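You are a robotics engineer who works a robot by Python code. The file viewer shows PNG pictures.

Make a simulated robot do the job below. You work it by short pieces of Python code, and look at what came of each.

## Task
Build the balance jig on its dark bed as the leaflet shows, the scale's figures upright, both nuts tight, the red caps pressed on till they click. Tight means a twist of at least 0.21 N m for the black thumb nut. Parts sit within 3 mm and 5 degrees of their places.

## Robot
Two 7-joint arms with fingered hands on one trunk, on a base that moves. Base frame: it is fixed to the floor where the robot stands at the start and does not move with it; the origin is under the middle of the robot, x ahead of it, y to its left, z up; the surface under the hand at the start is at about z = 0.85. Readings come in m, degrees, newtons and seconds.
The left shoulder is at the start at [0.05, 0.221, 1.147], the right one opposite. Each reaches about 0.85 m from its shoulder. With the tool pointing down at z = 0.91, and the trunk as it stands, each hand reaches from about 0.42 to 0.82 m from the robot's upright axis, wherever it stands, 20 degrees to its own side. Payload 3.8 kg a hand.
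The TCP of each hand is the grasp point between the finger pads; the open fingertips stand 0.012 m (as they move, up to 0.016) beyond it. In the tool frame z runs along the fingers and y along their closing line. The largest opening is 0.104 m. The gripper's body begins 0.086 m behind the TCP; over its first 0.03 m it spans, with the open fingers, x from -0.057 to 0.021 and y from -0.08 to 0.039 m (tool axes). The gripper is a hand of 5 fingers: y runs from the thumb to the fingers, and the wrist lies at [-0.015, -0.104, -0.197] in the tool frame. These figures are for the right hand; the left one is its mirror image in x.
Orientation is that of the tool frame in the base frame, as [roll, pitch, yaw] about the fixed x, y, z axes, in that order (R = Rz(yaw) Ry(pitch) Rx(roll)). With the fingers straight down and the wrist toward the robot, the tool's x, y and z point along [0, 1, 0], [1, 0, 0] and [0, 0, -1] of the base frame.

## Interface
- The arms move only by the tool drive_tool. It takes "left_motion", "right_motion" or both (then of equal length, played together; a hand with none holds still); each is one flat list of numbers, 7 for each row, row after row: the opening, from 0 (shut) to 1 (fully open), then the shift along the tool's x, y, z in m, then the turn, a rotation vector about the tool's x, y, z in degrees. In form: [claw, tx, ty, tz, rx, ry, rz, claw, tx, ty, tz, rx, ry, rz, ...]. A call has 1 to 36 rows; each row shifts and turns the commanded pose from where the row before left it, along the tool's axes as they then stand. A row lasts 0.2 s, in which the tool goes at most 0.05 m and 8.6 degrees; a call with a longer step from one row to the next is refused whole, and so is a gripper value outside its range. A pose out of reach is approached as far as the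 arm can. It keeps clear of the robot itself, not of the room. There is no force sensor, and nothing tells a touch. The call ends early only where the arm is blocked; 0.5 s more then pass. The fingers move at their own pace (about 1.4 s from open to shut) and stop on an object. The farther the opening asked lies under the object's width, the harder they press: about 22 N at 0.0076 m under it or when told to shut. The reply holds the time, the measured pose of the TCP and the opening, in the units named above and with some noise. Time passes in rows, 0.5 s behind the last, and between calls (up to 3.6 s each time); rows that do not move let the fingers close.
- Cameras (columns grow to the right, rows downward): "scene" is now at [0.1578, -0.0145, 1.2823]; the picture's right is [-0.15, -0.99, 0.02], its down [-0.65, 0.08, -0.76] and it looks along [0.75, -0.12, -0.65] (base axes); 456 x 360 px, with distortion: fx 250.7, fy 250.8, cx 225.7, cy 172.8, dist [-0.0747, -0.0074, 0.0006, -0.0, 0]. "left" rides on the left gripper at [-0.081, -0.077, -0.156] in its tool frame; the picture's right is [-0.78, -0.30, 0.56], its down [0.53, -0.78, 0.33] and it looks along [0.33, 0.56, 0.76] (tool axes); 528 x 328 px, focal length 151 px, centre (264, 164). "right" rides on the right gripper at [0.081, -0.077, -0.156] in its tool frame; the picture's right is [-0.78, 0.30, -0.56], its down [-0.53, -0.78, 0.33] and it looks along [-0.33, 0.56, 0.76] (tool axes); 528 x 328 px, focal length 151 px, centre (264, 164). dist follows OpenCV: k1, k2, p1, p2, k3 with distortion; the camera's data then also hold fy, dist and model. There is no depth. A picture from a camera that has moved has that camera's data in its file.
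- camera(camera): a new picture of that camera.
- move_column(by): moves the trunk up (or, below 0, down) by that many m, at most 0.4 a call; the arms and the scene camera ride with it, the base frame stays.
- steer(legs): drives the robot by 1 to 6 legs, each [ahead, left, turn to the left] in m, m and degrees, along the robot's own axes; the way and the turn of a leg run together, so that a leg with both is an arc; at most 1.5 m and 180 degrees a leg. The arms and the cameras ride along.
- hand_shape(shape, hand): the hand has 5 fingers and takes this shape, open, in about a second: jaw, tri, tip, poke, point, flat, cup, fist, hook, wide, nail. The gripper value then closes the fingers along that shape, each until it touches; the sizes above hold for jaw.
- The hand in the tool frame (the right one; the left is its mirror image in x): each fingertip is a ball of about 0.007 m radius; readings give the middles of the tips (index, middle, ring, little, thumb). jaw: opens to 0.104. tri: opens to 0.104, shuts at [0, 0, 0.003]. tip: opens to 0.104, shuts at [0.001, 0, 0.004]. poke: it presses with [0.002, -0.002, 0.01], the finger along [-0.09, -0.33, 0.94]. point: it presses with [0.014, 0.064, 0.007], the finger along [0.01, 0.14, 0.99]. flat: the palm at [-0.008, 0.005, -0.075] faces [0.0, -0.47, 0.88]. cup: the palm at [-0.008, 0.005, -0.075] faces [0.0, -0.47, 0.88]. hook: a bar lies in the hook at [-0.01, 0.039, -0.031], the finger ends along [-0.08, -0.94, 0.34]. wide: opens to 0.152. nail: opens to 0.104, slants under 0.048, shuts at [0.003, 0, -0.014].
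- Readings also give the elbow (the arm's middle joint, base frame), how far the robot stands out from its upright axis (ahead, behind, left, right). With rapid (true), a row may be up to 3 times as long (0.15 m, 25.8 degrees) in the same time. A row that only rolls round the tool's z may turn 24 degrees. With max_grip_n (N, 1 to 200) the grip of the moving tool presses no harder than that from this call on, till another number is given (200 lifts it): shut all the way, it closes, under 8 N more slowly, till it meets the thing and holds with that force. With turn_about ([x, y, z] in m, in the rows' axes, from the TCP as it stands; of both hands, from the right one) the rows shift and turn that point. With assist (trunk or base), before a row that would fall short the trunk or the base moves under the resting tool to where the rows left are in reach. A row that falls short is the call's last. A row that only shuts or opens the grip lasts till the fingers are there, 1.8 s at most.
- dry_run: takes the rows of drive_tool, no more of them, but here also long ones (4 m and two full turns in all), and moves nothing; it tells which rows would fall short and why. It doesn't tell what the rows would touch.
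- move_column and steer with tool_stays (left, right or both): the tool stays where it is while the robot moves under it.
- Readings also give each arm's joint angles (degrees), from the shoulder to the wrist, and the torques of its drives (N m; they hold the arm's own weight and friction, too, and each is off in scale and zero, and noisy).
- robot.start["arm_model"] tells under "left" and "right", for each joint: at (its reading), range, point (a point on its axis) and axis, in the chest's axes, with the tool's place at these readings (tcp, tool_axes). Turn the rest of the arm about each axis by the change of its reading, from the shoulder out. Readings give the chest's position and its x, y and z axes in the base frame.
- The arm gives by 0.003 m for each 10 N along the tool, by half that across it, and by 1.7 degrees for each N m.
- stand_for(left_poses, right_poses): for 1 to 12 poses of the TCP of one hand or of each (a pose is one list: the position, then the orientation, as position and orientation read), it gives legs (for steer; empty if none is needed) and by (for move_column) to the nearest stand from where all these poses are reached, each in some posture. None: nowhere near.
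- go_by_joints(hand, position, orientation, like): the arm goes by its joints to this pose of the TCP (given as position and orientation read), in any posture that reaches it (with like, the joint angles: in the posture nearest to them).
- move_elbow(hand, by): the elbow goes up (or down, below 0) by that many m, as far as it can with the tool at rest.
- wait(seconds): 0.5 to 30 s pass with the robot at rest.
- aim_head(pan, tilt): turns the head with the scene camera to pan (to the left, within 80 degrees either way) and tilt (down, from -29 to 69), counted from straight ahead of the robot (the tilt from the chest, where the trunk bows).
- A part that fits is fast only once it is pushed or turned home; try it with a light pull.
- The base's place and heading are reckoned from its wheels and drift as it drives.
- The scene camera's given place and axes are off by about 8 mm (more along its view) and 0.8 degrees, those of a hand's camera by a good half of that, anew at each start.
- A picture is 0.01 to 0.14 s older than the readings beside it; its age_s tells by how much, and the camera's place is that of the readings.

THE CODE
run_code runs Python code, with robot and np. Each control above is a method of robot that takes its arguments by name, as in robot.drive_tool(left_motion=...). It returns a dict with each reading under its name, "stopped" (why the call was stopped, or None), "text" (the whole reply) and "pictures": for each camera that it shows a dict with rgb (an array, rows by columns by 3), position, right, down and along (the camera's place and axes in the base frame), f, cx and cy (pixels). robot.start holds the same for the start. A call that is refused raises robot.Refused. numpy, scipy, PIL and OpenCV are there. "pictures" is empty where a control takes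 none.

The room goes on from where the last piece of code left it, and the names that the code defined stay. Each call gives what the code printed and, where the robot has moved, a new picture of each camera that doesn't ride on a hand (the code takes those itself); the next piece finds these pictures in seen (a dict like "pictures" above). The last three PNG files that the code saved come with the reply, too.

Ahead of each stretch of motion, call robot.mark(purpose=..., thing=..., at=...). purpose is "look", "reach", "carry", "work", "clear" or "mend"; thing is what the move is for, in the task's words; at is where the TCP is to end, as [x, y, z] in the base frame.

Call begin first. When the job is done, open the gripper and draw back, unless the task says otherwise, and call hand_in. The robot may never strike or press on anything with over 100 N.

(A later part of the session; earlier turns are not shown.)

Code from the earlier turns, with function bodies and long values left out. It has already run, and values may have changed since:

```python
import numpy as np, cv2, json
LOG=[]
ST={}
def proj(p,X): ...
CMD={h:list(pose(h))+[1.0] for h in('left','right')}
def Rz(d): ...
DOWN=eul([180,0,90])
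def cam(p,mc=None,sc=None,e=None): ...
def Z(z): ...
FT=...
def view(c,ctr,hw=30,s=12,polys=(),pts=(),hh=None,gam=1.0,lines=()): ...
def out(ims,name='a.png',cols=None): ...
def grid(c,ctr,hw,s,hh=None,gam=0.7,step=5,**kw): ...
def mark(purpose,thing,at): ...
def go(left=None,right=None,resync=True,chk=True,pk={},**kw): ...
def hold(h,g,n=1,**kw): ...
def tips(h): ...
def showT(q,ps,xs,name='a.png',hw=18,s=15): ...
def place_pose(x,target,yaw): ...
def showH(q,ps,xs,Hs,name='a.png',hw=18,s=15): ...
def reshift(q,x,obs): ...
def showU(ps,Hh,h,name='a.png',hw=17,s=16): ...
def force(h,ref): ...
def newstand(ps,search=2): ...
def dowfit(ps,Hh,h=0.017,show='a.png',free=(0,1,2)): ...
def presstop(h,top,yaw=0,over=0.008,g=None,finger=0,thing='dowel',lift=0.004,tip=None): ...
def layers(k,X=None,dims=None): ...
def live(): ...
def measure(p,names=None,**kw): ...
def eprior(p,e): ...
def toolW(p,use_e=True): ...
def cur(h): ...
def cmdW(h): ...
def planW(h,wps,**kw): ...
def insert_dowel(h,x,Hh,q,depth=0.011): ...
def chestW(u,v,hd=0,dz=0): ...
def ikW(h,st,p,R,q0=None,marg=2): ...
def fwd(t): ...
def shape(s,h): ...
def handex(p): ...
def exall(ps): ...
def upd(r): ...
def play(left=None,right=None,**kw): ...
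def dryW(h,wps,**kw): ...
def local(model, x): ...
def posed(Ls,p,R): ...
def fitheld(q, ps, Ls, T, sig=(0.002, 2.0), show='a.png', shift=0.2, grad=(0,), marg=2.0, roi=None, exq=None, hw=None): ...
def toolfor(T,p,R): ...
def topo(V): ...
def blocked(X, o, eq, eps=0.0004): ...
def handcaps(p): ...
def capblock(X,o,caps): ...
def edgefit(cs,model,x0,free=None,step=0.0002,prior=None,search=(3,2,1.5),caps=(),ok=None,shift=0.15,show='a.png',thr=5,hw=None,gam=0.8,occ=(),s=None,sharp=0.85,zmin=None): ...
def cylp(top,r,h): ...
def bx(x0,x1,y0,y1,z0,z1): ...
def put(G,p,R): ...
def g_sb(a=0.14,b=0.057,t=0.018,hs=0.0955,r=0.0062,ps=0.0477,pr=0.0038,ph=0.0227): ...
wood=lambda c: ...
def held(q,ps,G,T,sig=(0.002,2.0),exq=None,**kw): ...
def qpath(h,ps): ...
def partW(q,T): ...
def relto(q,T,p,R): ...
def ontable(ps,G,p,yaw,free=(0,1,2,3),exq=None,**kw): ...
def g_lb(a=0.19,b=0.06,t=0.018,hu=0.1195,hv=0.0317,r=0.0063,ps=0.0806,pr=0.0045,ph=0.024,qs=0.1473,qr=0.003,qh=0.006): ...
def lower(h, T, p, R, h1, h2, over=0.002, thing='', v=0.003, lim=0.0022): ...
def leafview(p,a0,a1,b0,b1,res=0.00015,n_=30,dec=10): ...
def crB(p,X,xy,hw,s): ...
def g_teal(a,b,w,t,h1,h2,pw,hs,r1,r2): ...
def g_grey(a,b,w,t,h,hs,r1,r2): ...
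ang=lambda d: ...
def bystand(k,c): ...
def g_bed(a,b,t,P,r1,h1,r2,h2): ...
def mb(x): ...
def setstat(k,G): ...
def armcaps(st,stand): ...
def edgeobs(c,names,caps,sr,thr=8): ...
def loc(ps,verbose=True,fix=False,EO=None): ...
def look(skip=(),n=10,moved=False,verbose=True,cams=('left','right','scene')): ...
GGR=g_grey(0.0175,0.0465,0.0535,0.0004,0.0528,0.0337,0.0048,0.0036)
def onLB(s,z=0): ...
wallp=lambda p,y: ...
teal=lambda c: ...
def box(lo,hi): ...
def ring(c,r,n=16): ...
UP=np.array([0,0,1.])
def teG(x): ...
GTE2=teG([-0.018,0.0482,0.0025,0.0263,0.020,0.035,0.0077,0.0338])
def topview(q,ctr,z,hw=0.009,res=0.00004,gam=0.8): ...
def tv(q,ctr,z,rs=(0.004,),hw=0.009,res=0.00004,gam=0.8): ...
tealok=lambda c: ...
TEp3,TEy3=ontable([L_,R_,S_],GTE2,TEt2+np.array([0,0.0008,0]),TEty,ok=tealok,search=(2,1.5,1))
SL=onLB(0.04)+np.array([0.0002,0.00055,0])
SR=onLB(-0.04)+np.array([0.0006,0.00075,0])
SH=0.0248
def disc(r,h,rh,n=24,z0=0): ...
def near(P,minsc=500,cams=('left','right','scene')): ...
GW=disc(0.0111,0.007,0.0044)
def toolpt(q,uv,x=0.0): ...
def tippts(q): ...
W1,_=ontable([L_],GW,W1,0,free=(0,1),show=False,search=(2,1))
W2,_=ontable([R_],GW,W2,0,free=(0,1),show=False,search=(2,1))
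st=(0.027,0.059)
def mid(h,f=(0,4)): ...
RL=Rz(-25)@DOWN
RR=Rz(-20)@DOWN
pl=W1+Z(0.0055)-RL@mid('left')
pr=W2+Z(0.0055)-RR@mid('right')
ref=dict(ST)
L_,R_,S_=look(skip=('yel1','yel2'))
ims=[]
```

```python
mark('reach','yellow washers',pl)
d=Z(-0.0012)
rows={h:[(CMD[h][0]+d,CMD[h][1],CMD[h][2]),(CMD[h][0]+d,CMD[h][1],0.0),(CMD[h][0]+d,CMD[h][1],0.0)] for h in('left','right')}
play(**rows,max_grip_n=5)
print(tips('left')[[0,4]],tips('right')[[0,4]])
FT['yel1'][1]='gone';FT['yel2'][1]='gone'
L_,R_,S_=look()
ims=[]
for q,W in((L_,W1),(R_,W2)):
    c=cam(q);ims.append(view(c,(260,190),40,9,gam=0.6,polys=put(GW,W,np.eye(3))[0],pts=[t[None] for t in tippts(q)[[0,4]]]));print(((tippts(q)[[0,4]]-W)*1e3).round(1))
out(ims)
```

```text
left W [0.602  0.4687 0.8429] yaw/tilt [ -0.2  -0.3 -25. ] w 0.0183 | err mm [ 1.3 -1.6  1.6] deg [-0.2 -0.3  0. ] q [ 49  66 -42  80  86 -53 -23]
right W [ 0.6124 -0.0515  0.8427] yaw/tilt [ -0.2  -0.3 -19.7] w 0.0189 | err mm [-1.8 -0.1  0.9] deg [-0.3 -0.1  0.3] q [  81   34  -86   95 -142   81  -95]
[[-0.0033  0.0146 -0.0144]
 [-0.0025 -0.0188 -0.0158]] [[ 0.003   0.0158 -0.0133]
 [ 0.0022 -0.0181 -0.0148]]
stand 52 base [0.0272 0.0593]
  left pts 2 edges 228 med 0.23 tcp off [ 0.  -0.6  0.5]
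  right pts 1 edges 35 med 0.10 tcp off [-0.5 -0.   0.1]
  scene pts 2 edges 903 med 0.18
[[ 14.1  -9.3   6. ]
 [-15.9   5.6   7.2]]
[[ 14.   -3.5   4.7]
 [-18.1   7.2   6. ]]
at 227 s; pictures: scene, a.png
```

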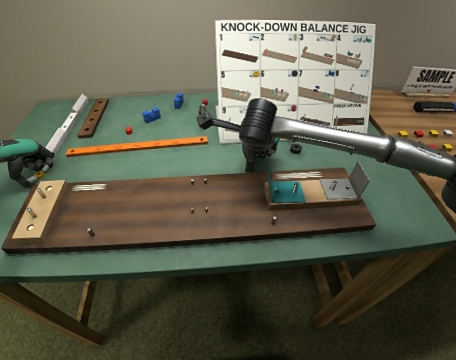

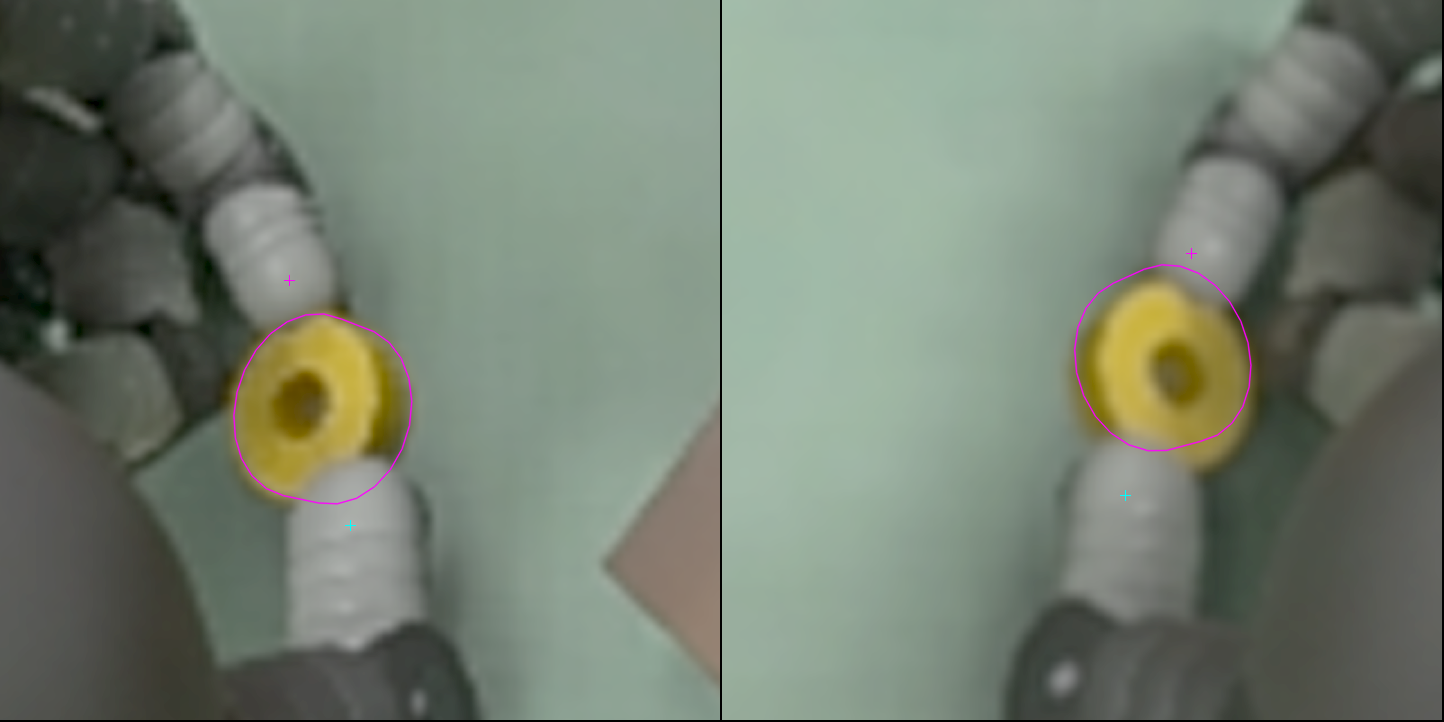

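```python
yel=lambda c:(c[:,0]>c[:,2]*1.5)&(c[:,1]>c[:,2]*1.4)
TW={}
for h,q,W in(('left',L_,W1),('right',R_,W2)):
    W_,_=ontable([q],GW,W,0,free=(0,1),show=False,search=(3,2,1),ok=yel,exq=[])
    pw,Rw=toolW(q);TW[h]=(Rw.T@(W_-pw),Rw.T);print(h,TW[h][0])
ZB=SL[2]+0.0025
def spin(T,R):  # keep the round part's own yaw, given a tool orientation
    return R@T[1]
RR=Rz(-5)@DOWN;RL=Rz(-50)@DOWN
pr=np.r_[SL[:2],SL[2]+SH+0.008]-RR@TW['right'][0]
pl=np.array([0.50,0.09,0.95])
mark('carry','yellow washers',pr)
a,A=cur('left');b,B=cur('right')
go(left=[(a+Z(0.04),A)],right=[(b+Z(0.04),B)],pk=dict(v=0.008,ease=False))
go(left=[(a+np.array([-0.005,-0.02,0.10]),A),(np.array([0.55,0.25,0.96]),Rz(-40)@DOWN),(pl,RL)],
   right=[(b+np.array([-0.005,0,0.11]),B),(pr+np.array([0.01,0,0.035]),RR),(pr,RR)],resync=False,pk=dict(v=0.035,blend=0.04))
L_,R_,S_=look()
T=held(R_,[L_,R_,S_],GW,TW['right'],search=(3,2,1),sig=(0.0015,4),ok=yel,exq=[],s=12,hw=20);relto(R_,T,np.r_[SL[:2],ZB],T[1]*0+spin(T,toolW(R_)[1]));print(partW(R_,T)[1][:,2])
```

```text
pos [0.5998 0.4692 0.8515] yaw 0.0 moved mm [0.2 0.4 0. ] 0.0 +- [0.3 0.2] px [[-0.0, 0.0]]
left [-0.0004 -0.0021 -0.0085]
pos [ 0.6113 -0.0498  0.8515] yaw 0.0 moved mm [-2.9  0.6  0. ] 0.0 +- [0.3 0.3] px [[0.01, -0.0]]
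right [ 0.0011 -0.0016 -0.0087]
left W [0.5996 0.4707 0.8802] yaw/tilt [ -0.1  -0.  -24.9] w 0.0161 | err mm [-2.3  2.  -2.8] deg [0.1 0.2 0. ] q [ 52  68 -41  83  86 -58 -21]
right W [ 0.6134 -0.0507  0.8812] yaw/tilt [ -0.2  -0.2 -19.7] w 0.0159 | err mm [ 0.9  0.8 -1.6] deg [-0.   0.1 -0. ] q [  84   35  -84   97 -139   84  -96]
left W [0.5007 0.0912 0.9475] yaw/tilt [  0.    0.2 -50. ] w 0.0163 | err mm [ 0.7  1.2 -2.5] deg [0.1 0.1 0. ] q [ 65  40 -55 116  63 -76  15]
right W [ 0.4767 -0.1157  0.9163] yaw/tilt [ 0.1  0.1 -5.6] w 0.0162 | err mm [ 0.1 -0.2 -1.6] deg [ 0.1  0.1 -0.6] q [  83   65  -81  134 -134   81 -104]
stand 53 base [0.0269 0.0587]
  left pts 1 edges 438 med 0.20 tcp off [-1.  -0.7  0.2]
  right pts 1 edges 285 med 0.20 tcp off [-0.3 -0.2  0. ]
  scene pts 0 edges 728 med 0.18
moved mm [0.4 0.7 0.1] deg [ 0.64  0.81 -0.07] +- [0.4 0.5 0.6] [1.45 2.18 3.91] px [[-0.04, -0.01], [-0.04, 0.02], [0.02, -0.03]]
part-target mm [ 0.6 -0.3 28.7] deg [0. 0. 0.]
[ 0.022  -0.0138  0.9997]
at 232 s; pictures: scene, a.png
```

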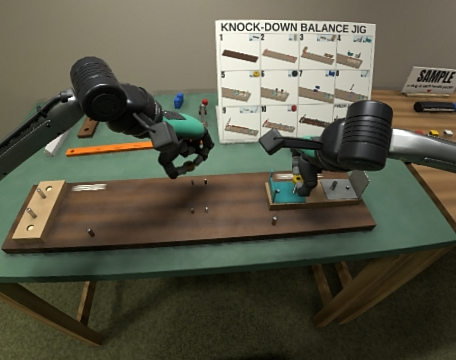

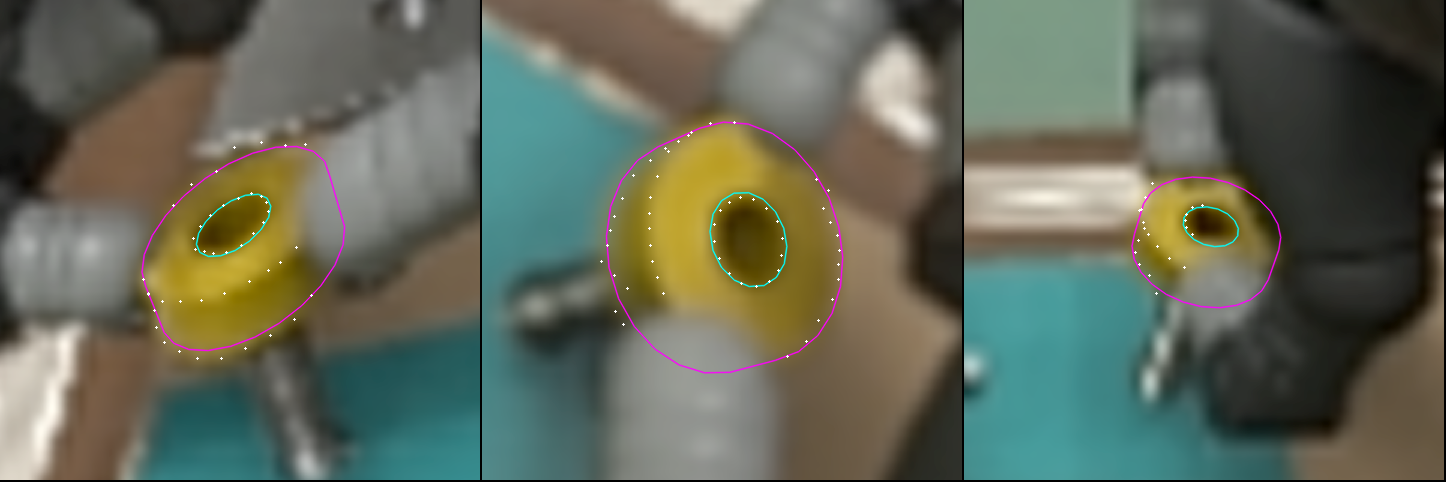

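```python
def step(h,q,T,target,v=0.003,via=None,**kw):
    # move the held part from where it is seen to target, by a pure shift
    a,_=partW(q,T);p,R=cur(h);d=np.array(target)-a;ref=dict(ST)
    w=[(p+d,R)] if via is None else [(p+np.r_[d[:2],-via],R),(p+d,R)]
    go(**{h:w},pk=dict(v=v,blend=0.001),**kw);print('F',force(h,ref)[0].round(1))
def seeW(h,T,S,G=None,ok=None,zb=None,hw=20,s=12,sig=(0.001,4),search=(2,1.5,1),skip=()):
    global L_,R_,S_
    L_,R_,S_=look(verbose=False,skip=skip);q=L_ if h=='left' else R_
    T=held(q,[L_,R_,S_],G or GW,T,search=search,sig=sig,ok=ok or yel,exq=[],s=s,hw=hw)
    a,A=partW(q,T);print('off mm',((a-np.r_[S[:2],ZB if zb is None else zb])*1e3).round(1),'axis',np.degrees(A[:2,2]).round(1));return q,T
TW['right']=T
mark('carry','yellow washer',cur('right')[0]-Z(0.028))
step('right',R_,T,np.r_[SL[:2],ZB+0.0235])
q,T=seeW('right',T,SL)
```

```text
right W [ 0.4765 -0.1168  0.9119] yaw/tilt [-0.1  0.2 -5.4] w 0.0162 | err mm [ 0.4 -0.6  0.9] deg [-0.1  0.1  0.1] q [  82   65  -81  134 -135   81 -103]
F [-0.   0.1  0.4]
moved mm [-0.   0.  -0.6] deg [0.97 0.39 0.1 ] +- [0.4 0.4 0.5] [1.29 2.12 3.9 ] px [[0.01, 0.04], [0.01, 0.01], [0.02, -0.02]]
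off mm [ 0.  -0.3 23. ] axis [ 1.8 -1.8]
at 232 s; pictures: scene, a.png
```

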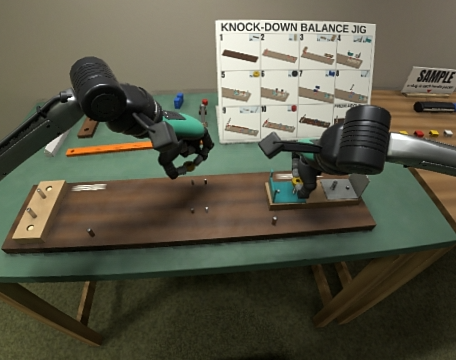

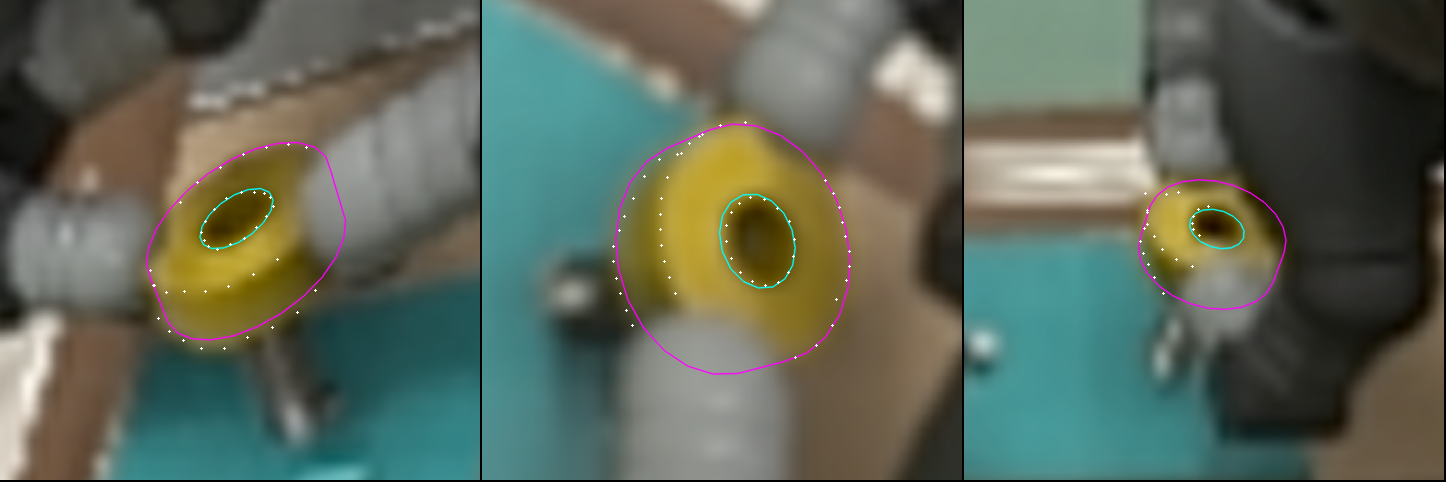

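```python
mark('work','yellow washer',cur('right')[0]-Z(0.022))
step('right',q,T,np.r_[SL[:2],ZB+0.0195],v=0.002)
q,T2=seeW('right',T,SL,sig=(0.002,8));print(tips('right')[[0,4]])
ims=[]
for p_ in (L_,R_,S_):
    c=cam(p_);uv=proj(c,(SL+Z(0.02))[None])[0];ims.append(view(c,uv,20,12,gam=0.7,polys=[np.vstack([ring(SL+Z(0.0025),0.0037),ring(SL+Z(SH),0.0037)])]))
out(ims,'b.png')
```

```text
right W [ 0.4778 -0.1149  0.906 ] yaw/tilt [-0.   0.3 -5.7] w 0.0162 | err mm [ 1.7  1.3 -1.6] deg [-0.   0.  -0.2] q [  82   64  -82  134 -135   81 -103]
F [ 1.6  1.7 -1. ]
moved mm [-0.4 -0.3  0.8] deg [-3.14  0.18  0.09] +- [0.5 0.6 0.7] [1.75 2.71 7.24] px [[-0.01, -0.03], [-0.05, -0.01], [0.04, -0.0]]
off mm [ 0.3  1.1 20. ] axis [2.  1.4]
[[ 0.0038  0.0147 -0.0143]
 [ 0.0018 -0.0169 -0.0139]]
at 233 s; pictures: scene, a.png, b.png
```

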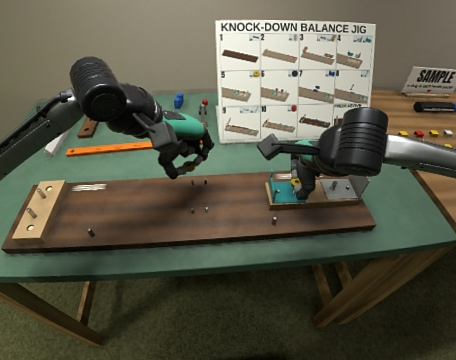

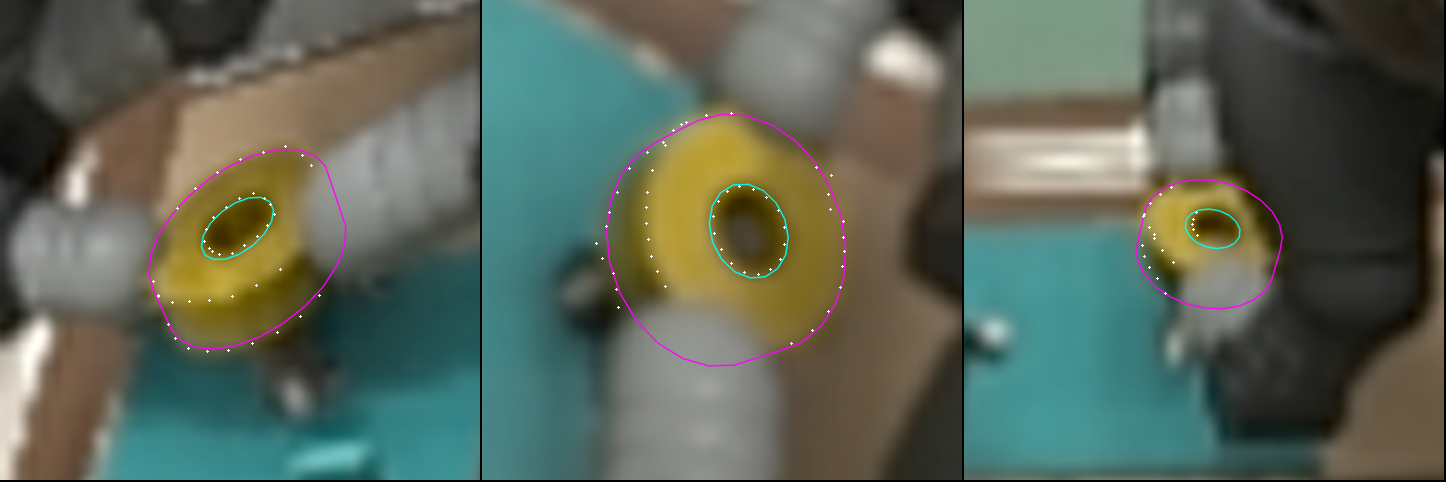

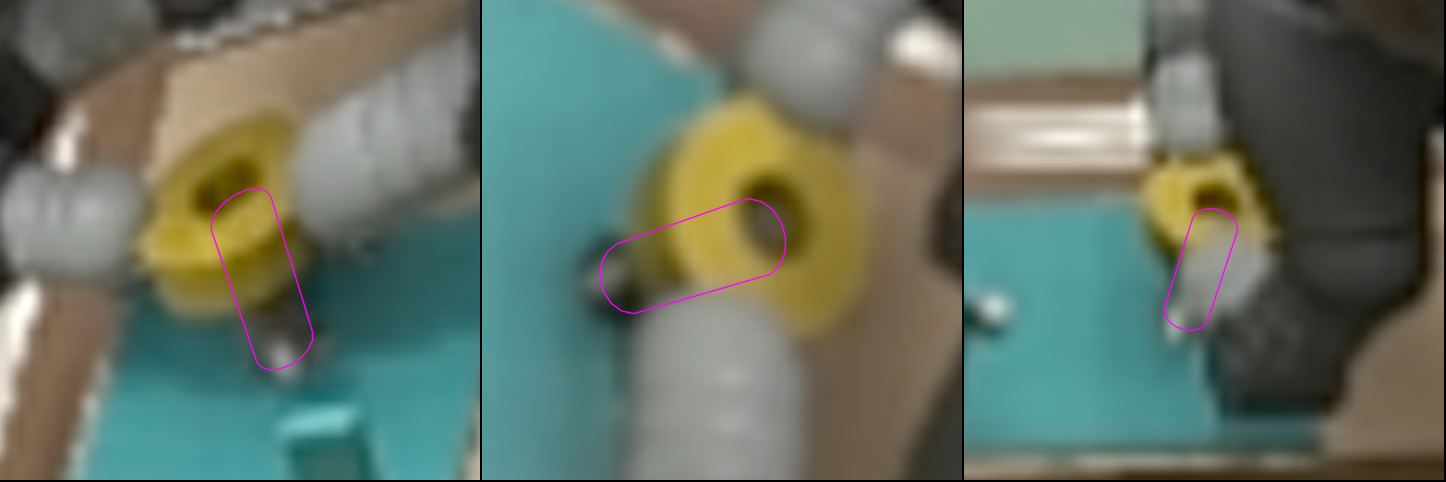

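```python
T=T2
step('right',q,T,np.r_[SL[:2]+[0.0,0.0006],ZB+0.002],v=0.004)
q,T2=seeW('right',T,SL,sig=(0.002,8))
```

```text
right W [ 0.4756 -0.1158  0.8898] yaw/tilt [ 0.   0.3 -5.3] w 0.0169 | err mm [-0.9 -0.5  0.4] deg [ 0.  -0.   0.2] q [  80   64  -83  133 -138   79 -102]
F [-0.3 -0.2 -0. ]
moved mm [ 0.6 -0.4 -0.1] deg [-1.07 -0.13 -0.02] +- [0.6 0.6 0.8] [2.25 2.94 7.2 ] px [[0.0, 0.02], [0.0, 0.0], [0.02, -0.02]]
off mm [ 0.8 -0.4  2.3] axis [1.7 2.4]
at 235 s; pictures: scene, a.png
```

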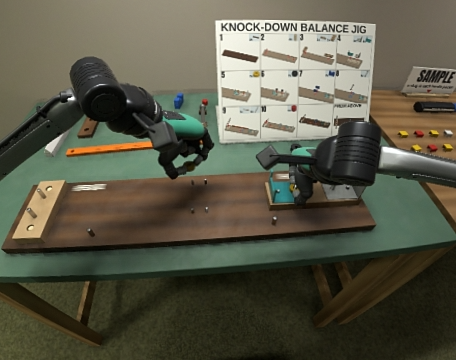

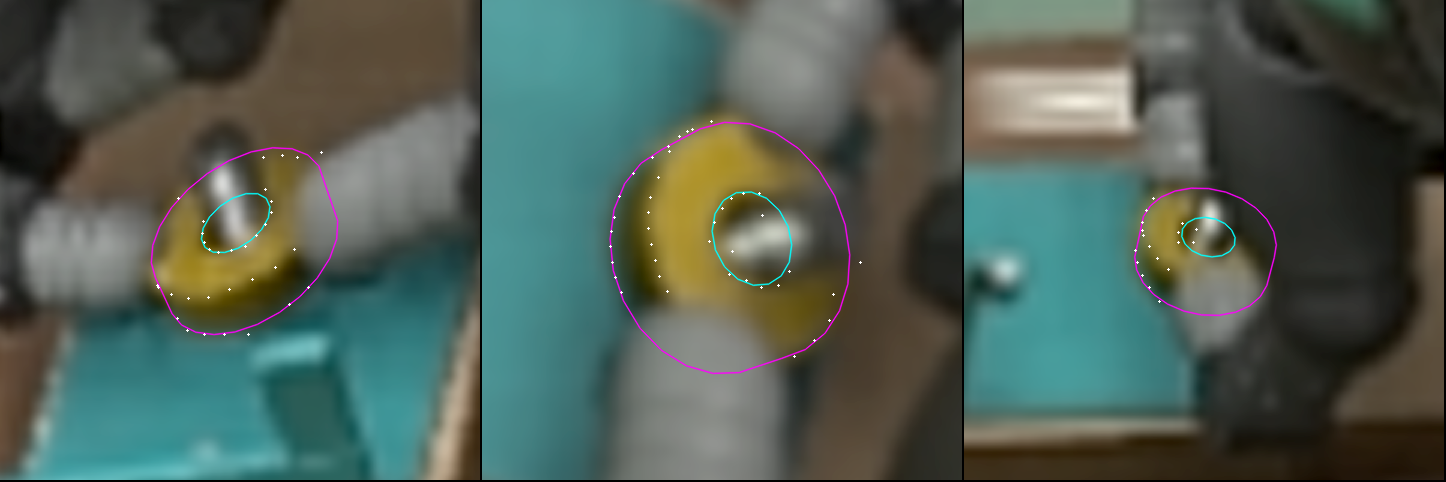

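```python
def profile(qc,qh,x=0.0,y0=-0.08,y1=0.08,z0=-0.11,z1=0.02,res=0.0002,gam=0.6):
    c=cam(qc);pw,Rw=toolW(qh);ys=np.arange(y0,y1,res);zs=np.arange(z0,z1,res)
    X=np.stack([np.full((len(zs),len(ys)),x),ys[None]+0*zs[:,None],zs[:,None]+0*ys[None]],2).reshape(-1,3)
    uv=proj(c,pw+X@Rw.T).reshape(len(zs),len(ys),2).astype(np.float32)
    im=cv2.remap(c['rgb'],uv[...,0],uv[...,1],cv2.INTER_CUBIC);im=np.ascontiguousarray((255*(im/255.)**gam).astype(np.uint8))
    for y in np.arange(y0,y1,0.01):
        cv2.putText(im,str(int(round(y*1000))),(int((y-y0)/res)-8,12),0,0.4,(255,0,0),1)
        for z in np.arange(z0,z1,0.01): cv2.circle(im,(int((y-y0)/res),int((z-z0)/res)),1,(255,255,0),-1)
    for z in np.arange(z0,z1,0.01): cv2.putText(im,str(int(round(z*1000))),(2,int((z-z0)/res)+4),0,0.4,(255,0,0),1)
    for t in qh['st'][qh['cam']+'_fingertips']: cv2.drawMarker(im,(int((t[1]-y0)/res),int((t[2]-z0)/res)),(255,0,255),cv2.MARKER_CROSS,8,1)
    print('view dir in tool',(Rw.T@(pw-c['position'])).round(3));return im
out([profile(bystand(49,'scene'),bystand(49,'left'),-0.005),profile(bystand(49,'left'),bystand(49,'left'),-0.009)],'a.png')
print(bystand(49,'left')['st']['left_fingertips'])
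out([profile(bystand(49,'right'),bystand(49,'left'),0),profile(bystand(49,'left'),bystand(49,'left'),0.0)],'b.png')
```

```text
view dir in tool [0.289 0.162 0.281]
view dir in tool [0.083 0.071 0.146]
[[-0.0093, 0.0272, 0.0038], [0.0081, 0.0279, 0.0043], [0.025, -0.0065, -0.0554], [0.0362, -0.0081, -0.0617], [-0.0003, -0.0291, 0.0031]]
view dir in tool [ 0.115 -0.202  0.15 ]
view dir in tool [0.083 0.071 0.146]
at 235 s; pictures: a.png, b.png
```

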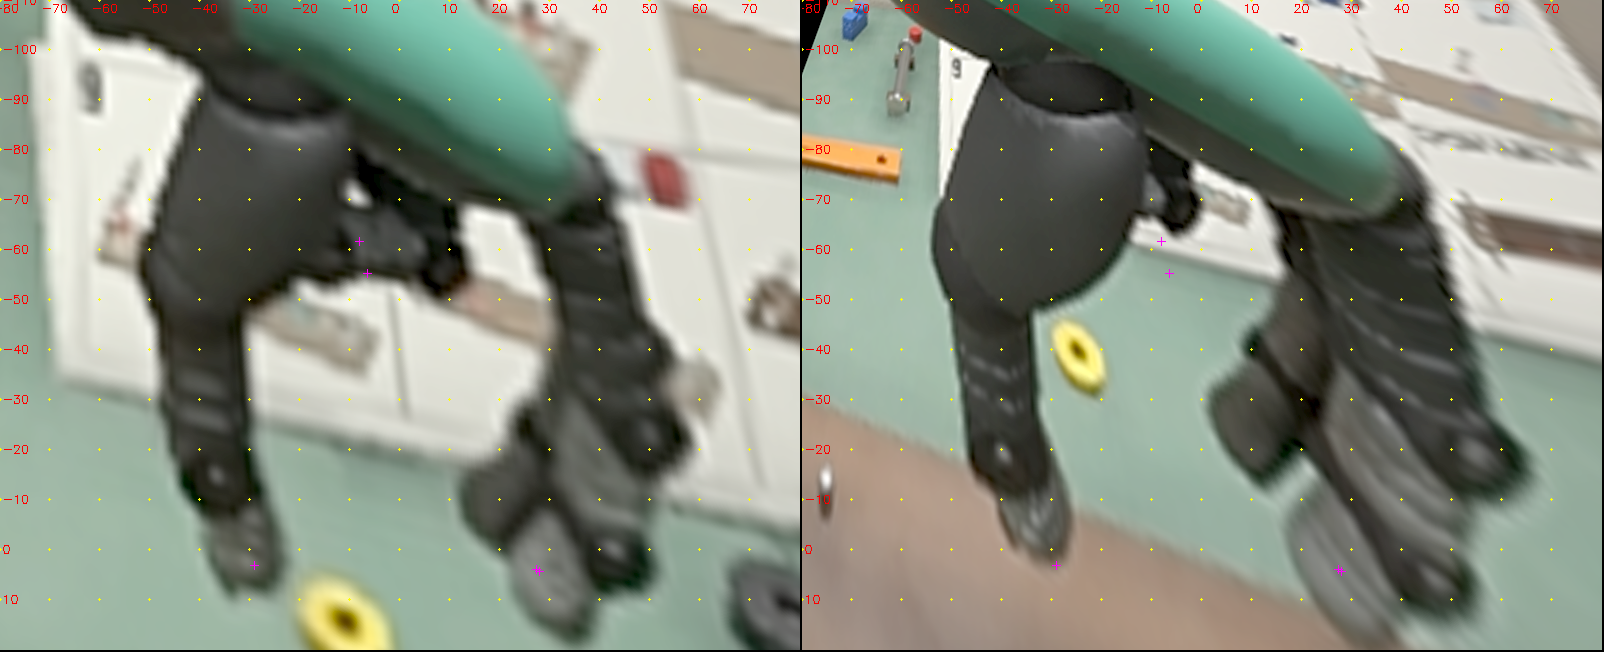

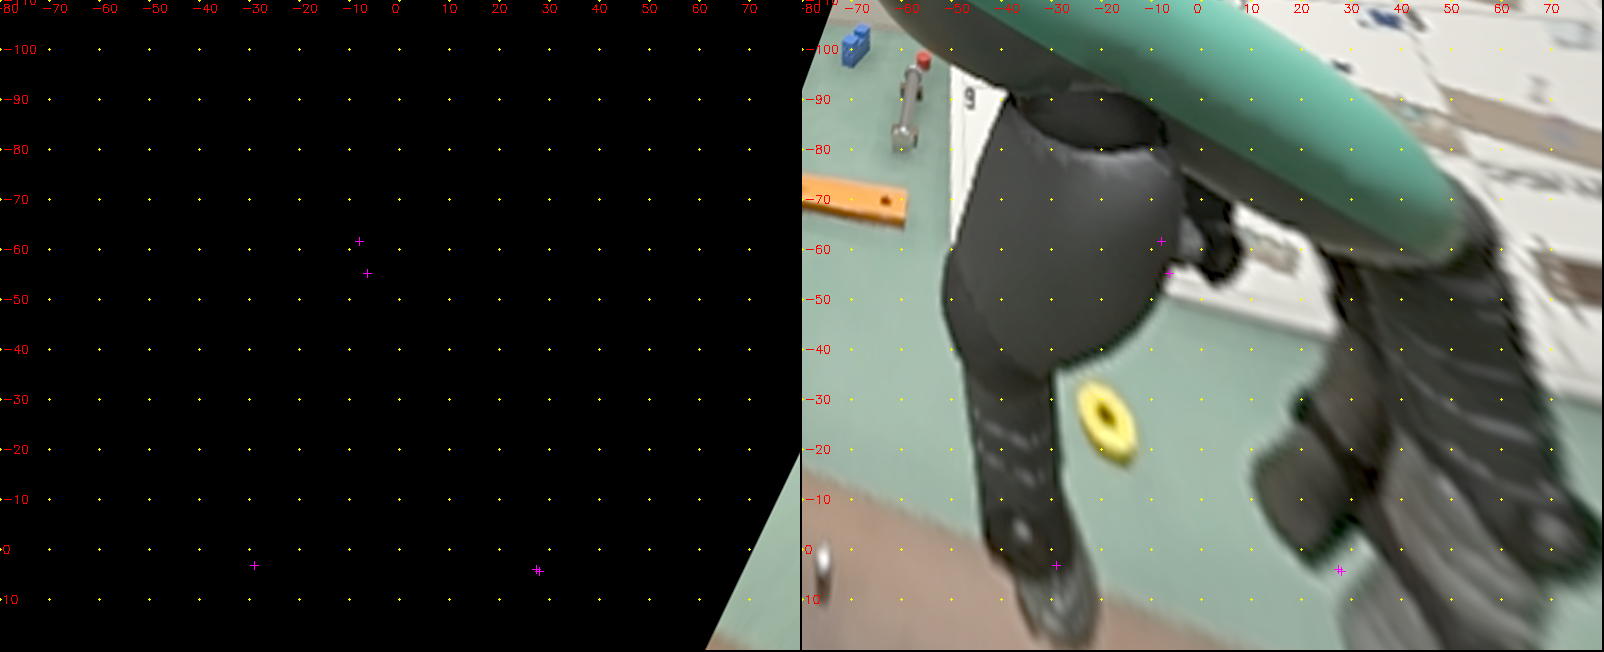

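```python
p,R=cur('right');mark('clear','yellow washer',p+Z(0.06))
go(right=[(p-Z(0.001),R,0.2),(p-Z(0.001),R,0.34)],chk=False,pk=dict(ease=False))
N2=np.r_[FT['nut2'][0][:2],0.8515];RN=Rz(10)@DOWN
go(right=[(p+Z(0.06),R,0.34),(N2+np.array([-0.02,0,0.115]),RN,0.6)],pk=dict(v=0.035,blend=0.03))
mark('reach','black thumb nut',N2+Z(0.015))
shape('tri','right')
go(right=[(N2+np.array([-0.003,0,0.075]),RN,0.5),(N2+Z(0.05),RN,0.41)],pk=dict(v=0.025,blend=0.02))
L_,R_,S_=look(skip=('nut2',))
ims=[]
c=cam(R_);ims.append(view(c,(260,190),50,6,gam=0.6,pts=[t[None] for t in tippts(R_)[[0,1,4]]]))
for p_ in (L_,S_):
    c=cam(p_);uv=proj(c,(SL+Z(0.01))[None])[0];ims.append(view(c,uv,25,12,gam=0.7,polys=put(GW,np.r_[SL[:2],ZB],np.eye(3))[0]))
out(ims,'b.png');print(tips('right'))
```

```text
right W [ 0.4771 -0.1168  0.8898] yaw/tilt [ 0.   0.2 -5.5] w 0.0346 | err mm [ 0.4 -0.9  1.2] deg [-0.   0.1 -0.1] q [  80   64  -83  133 -138   79 -102]
right W [ 0.6202 -0.1697  0.967 ] yaw/tilt [-0.  -0.4 10.3] w 0.0621 | err mm [-1.6  2.2  0.5] deg [ 0.  -0.4  0.3] q [  88   58  -76  100 -114   65 -146]
right W [ 0.6435 -0.1716  0.9004] yaw/tilt [-0.  -0.2 10. ] w 0.0477 | err mm [ 1.8  0.2 -1.1] deg [-0.  -0.2 -0. ] q [  83   54  -79   93 -118   58 -146]
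stand 57 base [0.0266 0.0583]
  left pts 0 edges 556 med 0.19 tcp off [-0.9 -0.7  0.2]
  right pts 1 edges 80 med 0.11 tcp off [-0.9  0.3  0. ]
  scene pts 0 edges 836 med 0.19
[[ 0.0076  0.0313  0.0039]
 [-0.0093  0.031   0.0039]
 [-0.0243 -0.0068 -0.0552]
 [-0.0363 -0.0085 -0.062 ]
 [-0.0001 -0.0323  0.0032]]
at 243 s; pictures: scene, b.png
```

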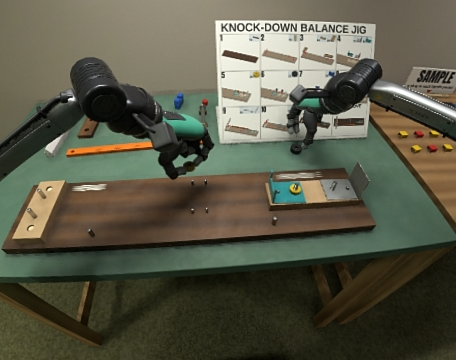

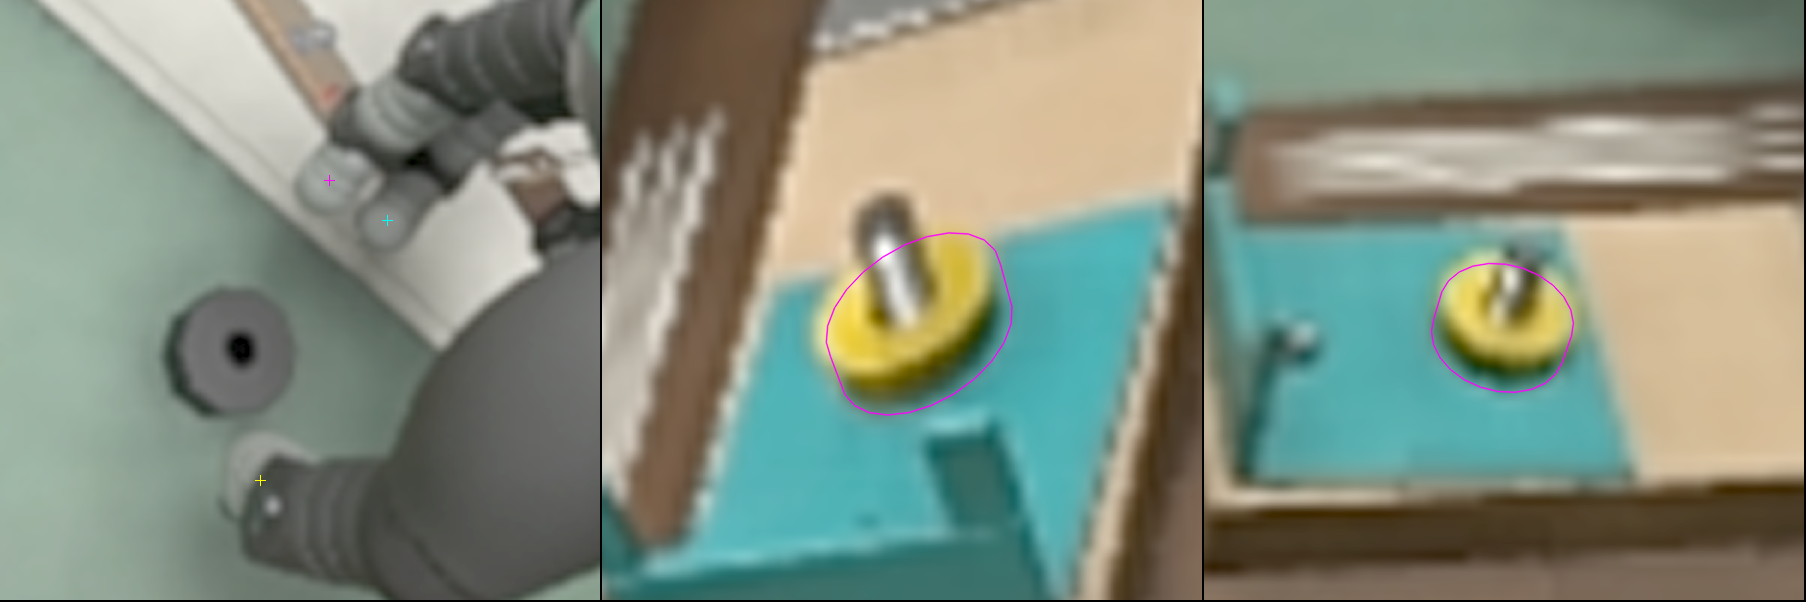

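```python
WLp,_=ontable([L_,S_],GW,np.r_[SL[:2],ZB+0.001],0,free=(0,1,2),search=(3,2,1),ok=yel,exq=[],s=12,hw=20);print((WLp-np.r_[SL[:2],ZB])*1e3)
ontable([L_,S_],GTE2,TEp3,TEy3,ok=tealok,search=(2,1.5,1),show='b.png')
def nutG(r,h0,h1,rh): return ([np.vstack([ring([0,0,h0],r,12),ring([0,0,h1],r,12)])],[(ring([0,0,h1],rh),UP)])
cs=[cam(LOG[i]) for i in(118,127,130)]
best=[]
for y in(0,10,20):
    x,sd=edgefit(cs,lambda x:put(nutG(*x[4:]),x[:3],Rz(x[3])),np.r_[FT['nut1'][0][:2],0.8515,y,0.015,0.007,0.016,0.0042],free=[0,1,3,4,5,6,7],step=np.r_[[2e-4]*3,.5,[2e-4]*4],search=(2,1.5,1),s=10,shift=0.3,show='c.png',sharp=0.95)
    print(x.round(4),sd.round(4))
```

```text
pos [ 0.4764 -0.115   0.8964] yaw 0.0 moved mm [ 1.4 -0.8 -0.9] 0.0 +- [0.5 0.7 0.8] px [[0.01, 0.01], [0.0, -0.02]]
[ 1.3775 -0.7819  0.1395]
pos [ 0.4741 -0.1137  0.8926] yaw 86.95 moved mm [ 0.2 -0.7 -0.7] 0.55 +- [0.4 0.4 0.6] px [[-0.01, 0.04], [0.05, -0.02]]
[0.3799 0.5366 0.8515 2.5768 0.0147 0.0047 0.0161 0.0044] [0.0003 0.0002 1.2441 0.0001 0.0007 0.0006 0.0001]
[ 0.3799  0.5367  0.8515 12.6026  0.0148  0.0048  0.0162  0.0044] [0.0003 0.0002 1.1568 0.0001 0.0007 0.0006 0.0001]
[ 0.3799  0.5366  0.8515 18.6069  0.0148  0.0049  0.016   0.0044] [0.0003 0.0002 1.3101 0.0001 0.0007 0.0006 0.0001]
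at 243 s; pictures: a.png, b.png, c.png
```

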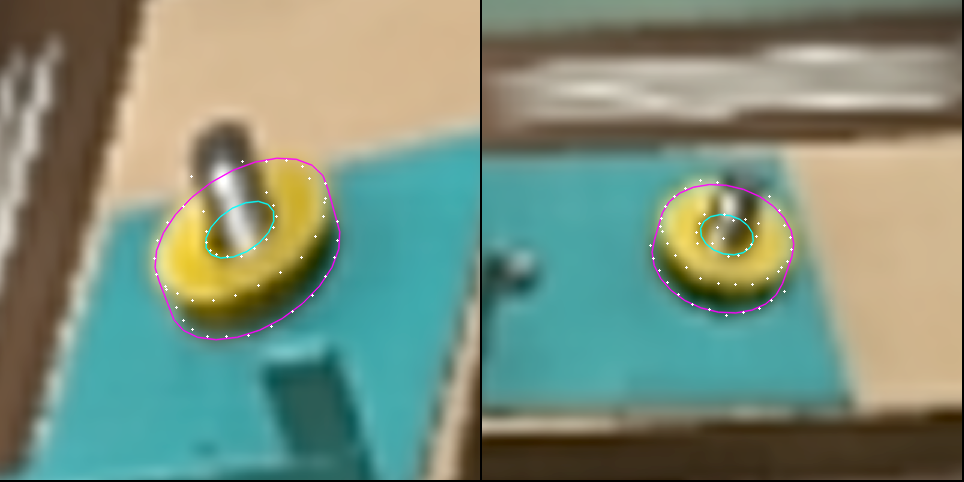

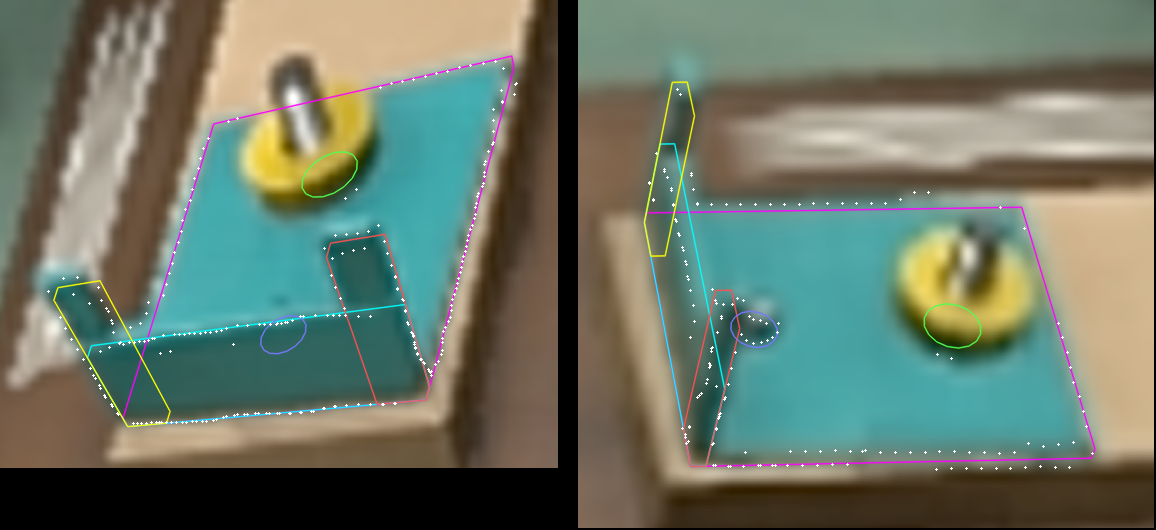

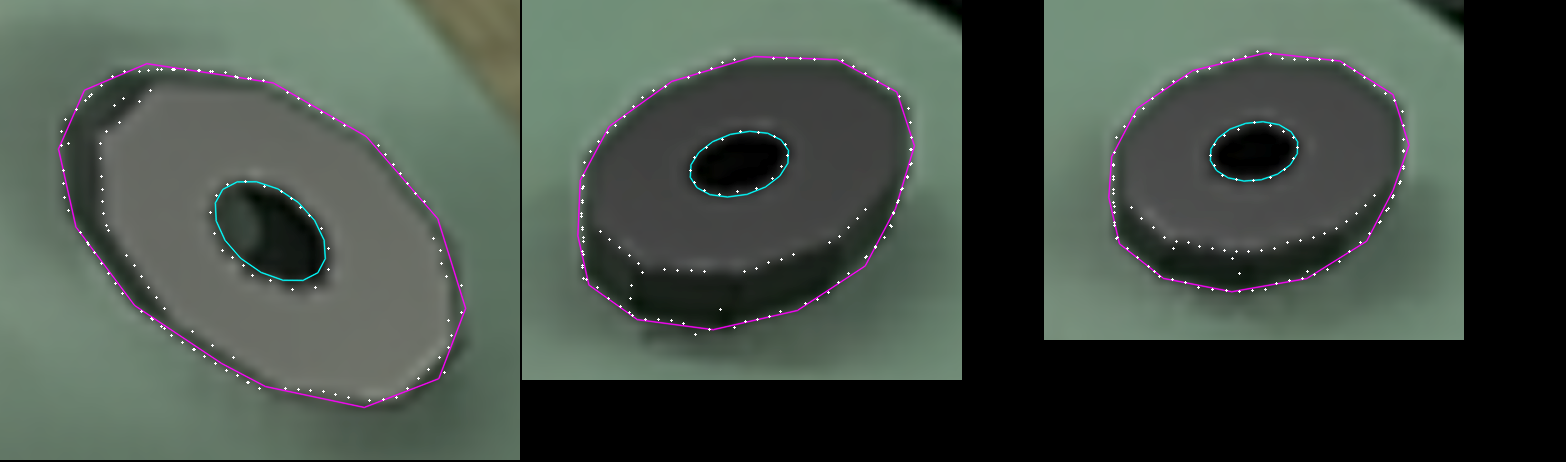

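```python
GN=disc(0.0145,0.0161,0.0044,z0=0.0048)
dark=lambda c:(c.max(1)<120)&(np.ptp(c,axis=1)<22)
N2,_=ontable([R_,S_],GN,N2,0,free=(0,1),search=(2,1.5,1),show=False)
off=np.array([-0.0005,0.0,0.0037])
pg=N2+Z(0.0112)-RN@off
mark('reach','black thumb nut',pg)
go(right=[(pg+Z(0.02),RN,0.40),(pg,RN,0.38)],pk=dict(v=0.012,blend=0.008))
FT['nut2'][1]='gone'
hold('right',0.2,3,max_grip_n=14);print(tips('right')[[0,1,4]])
L_,R_,S_=look(verbose=False)
N2b,_=ontable([R_,S_],GN,N2,0,free=(0,1,2),search=(2,1.5,1),s=12,hw=22)
pw,Rw=toolW(R_);TN={'right':(Rw.T@(N2b-pw),Rw.T)};print(TN['right'][0],((tippts(R_)[[0,1,4]]-N2b)*1e3).round(1))
```

```text
pos [ 0.642  -0.1714  0.8515] yaw 0.0 moved mm [0.3 0.4 0. ] 0.0 +- [0.3 0.3] px [[-0.02, -0.03], [0.05, 0.03]]
right W [ 0.6411 -0.1726  0.8676] yaw/tilt [0.1 0.  9.8] w 0.04 | err mm [-0.8 -1.7  1.2] deg [ 0.1  0.  -0.2] q [  80   54  -80   92 -121   54 -145]
right W [ 0.6413 -0.1725  0.8672] yaw/tilt [ 0.1 -0.   9.8] w 0.0236 | err mm [-0.6 -1.6  0.8] deg [ 0.1 -0.  -0.2] q [  80   54  -80   92 -121   54 -145]
[[ 0.0078  0.018   0.0036]
 [-0.0091  0.0183  0.0023]
 [ 0.     -0.0189  0.0034]]
pos [ 0.6424 -0.1723  0.8507] yaw 0.0 moved mm [ 0.4 -0.9 -0.8] 0.0 +- [0.8 0.6 1.3] px [[-0.0, 0.01], [-0.01, -0.02]]
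[-0.0008  0.0002  0.0161] [[ 16.   11.5  12.5]
 [ 19.2  -5.1  13.8]
 [-19.   -2.5  12.7]]
at 246 s; pictures: scene, a.png
```

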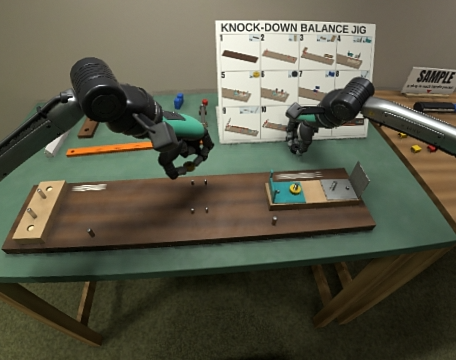

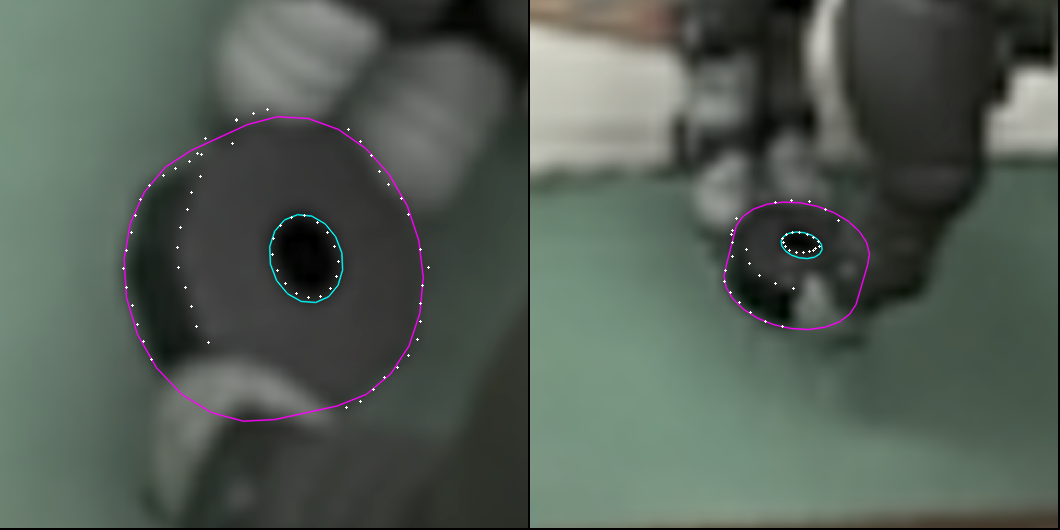

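```python
TN['right']=(np.array([-0.0006,0.0004,0.0155]),TN['right'][1])
b,B=cur('right');mark('carry','black thumb nut',[0.50,-0.385,0.985])
go(right=[(b+np.array([-0.01,0,0.07]),B),(np.array([0.56,-0.32,0.99]),B),(np.array([0.50,-0.385,0.985]),B)],pk=dict(v=0.035,blend=0.04))
RL=Rz(-33)@DOWN
pl=np.r_[SR[:2],SR[2]+SH+0.007]-RL@TW['left'][0]
mark('carry','yellow washer',pl)
go(left=[(pl+np.array([0,0.05,0.04]),RL),(pl+Z(0.02),RL),(pl,RL)],pk=dict(v=0.035,blend=0.02))
q,T=seeW('left',TW['left'],SR,sig=(0.0015,4),search=(3,2,1))
```

```text
right hand would fall short: row 10, 11 (row 10: joint 7 at its end (1 is at the shoulder); short by 0.018 m and 0.0 degrees; another posture of the arm reaches the last pose; with assist the robot looks for a place from which the rows are in reach)
right fingertips at the last pose, as now bent (base frame): [[0.357, -0.531, 0.982], [0.354, -0.548, 0.983], [0.327, -0.559, 1.05], [0.324, -0.57, 1.055], [0.319, -0.532, 0.983]]
Traceback (most recent call last):
  File "code136", line 4, in <module>
    go(right=[(b+np.array([-0.01,0,0.07]),B),(np.array([0.56,-0.32,0.99]),B),(np.array([0.50,-0.385,0.985]),B)],pk=dict(v=0.035,blend=0.04))
    ~~^^^^^^^^^^^^^^^^^^^^^^^^^^^^^^^^^^^^^^^^^^^^^^^^^^^^^^^^^^^^^^^^^^^^^^^^^^^^^^^^^^^^^^^^^^^^^^^^^^^^^^^^^^^^^^^^^^^^^^^^^^^^^^^^^^^^^^
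  File "code26", line 32, in go
    if chk and not check(**M): raise Exception('out of reach')
                               ^^^^^^^^^^^^^^^^^^^^^^^^^^^^^^^
Exception: out of reach
at 246 s; pictures: scene
```

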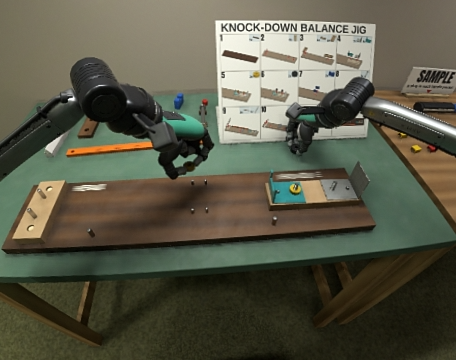

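```python
b,B=cur('right');mark('carry','black thumb nut',[0.50,-0.385,0.985]);B2=Rz(-10)@DOWN
go(right=[(b+np.array([-0.01,0,0.07]),B),(np.array([0.56,-0.32,0.99]),B2),(np.array([0.50,-0.385,0.985]),B2)],pk=dict(v=0.035,blend=0.04))
RL=Rz(-33)@DOWN
pl=np.r_[SR[:2],SR[2]+SH+0.007]-RL@TW['left'][0]
mark('carry','yellow washer',pl)
go(left=[(pl+np.array([0,0.05,0.04]),RL),(pl+Z(0.02),RL),(pl,RL)],pk=dict(v=0.035,blend=0.02))
q,T=seeW('left',TW['left'],SR,sig=(0.0015,4),search=(3,2,1))
```

```text
right W [ 0.5012 -0.3852  0.9843] yaw/tilt [ 0.4  0.3 -9.5] w 0.0236 | err mm [ 1.2 -0.2 -0.7] deg [0.4 0.2 0.5] q [  84   96  -71  114 -105   61 -148]
left W [ 0.4765 -0.1954  0.9159] yaw/tilt [  0.1   0.  -33. ] w 0.0163 | err mm [-0.4 -0.6 -1.1] deg [ 0.1  0.  -0. ] q [ 87 -10 -86  79  47 -73  59]
moved mm [-0.2 -0.5 -0.8] deg [-4.72  4.91  0.23] +- [0.2 0.3 0.4] [1.11 1.35 3.22] px [[0.03, -0.02], [-0.02, -0.02], [0.01, 0.01]]
off mm [ 0.   0.2 27.1] axis [5.  4.2]
at 251 s; pictures: scene, a.png
```

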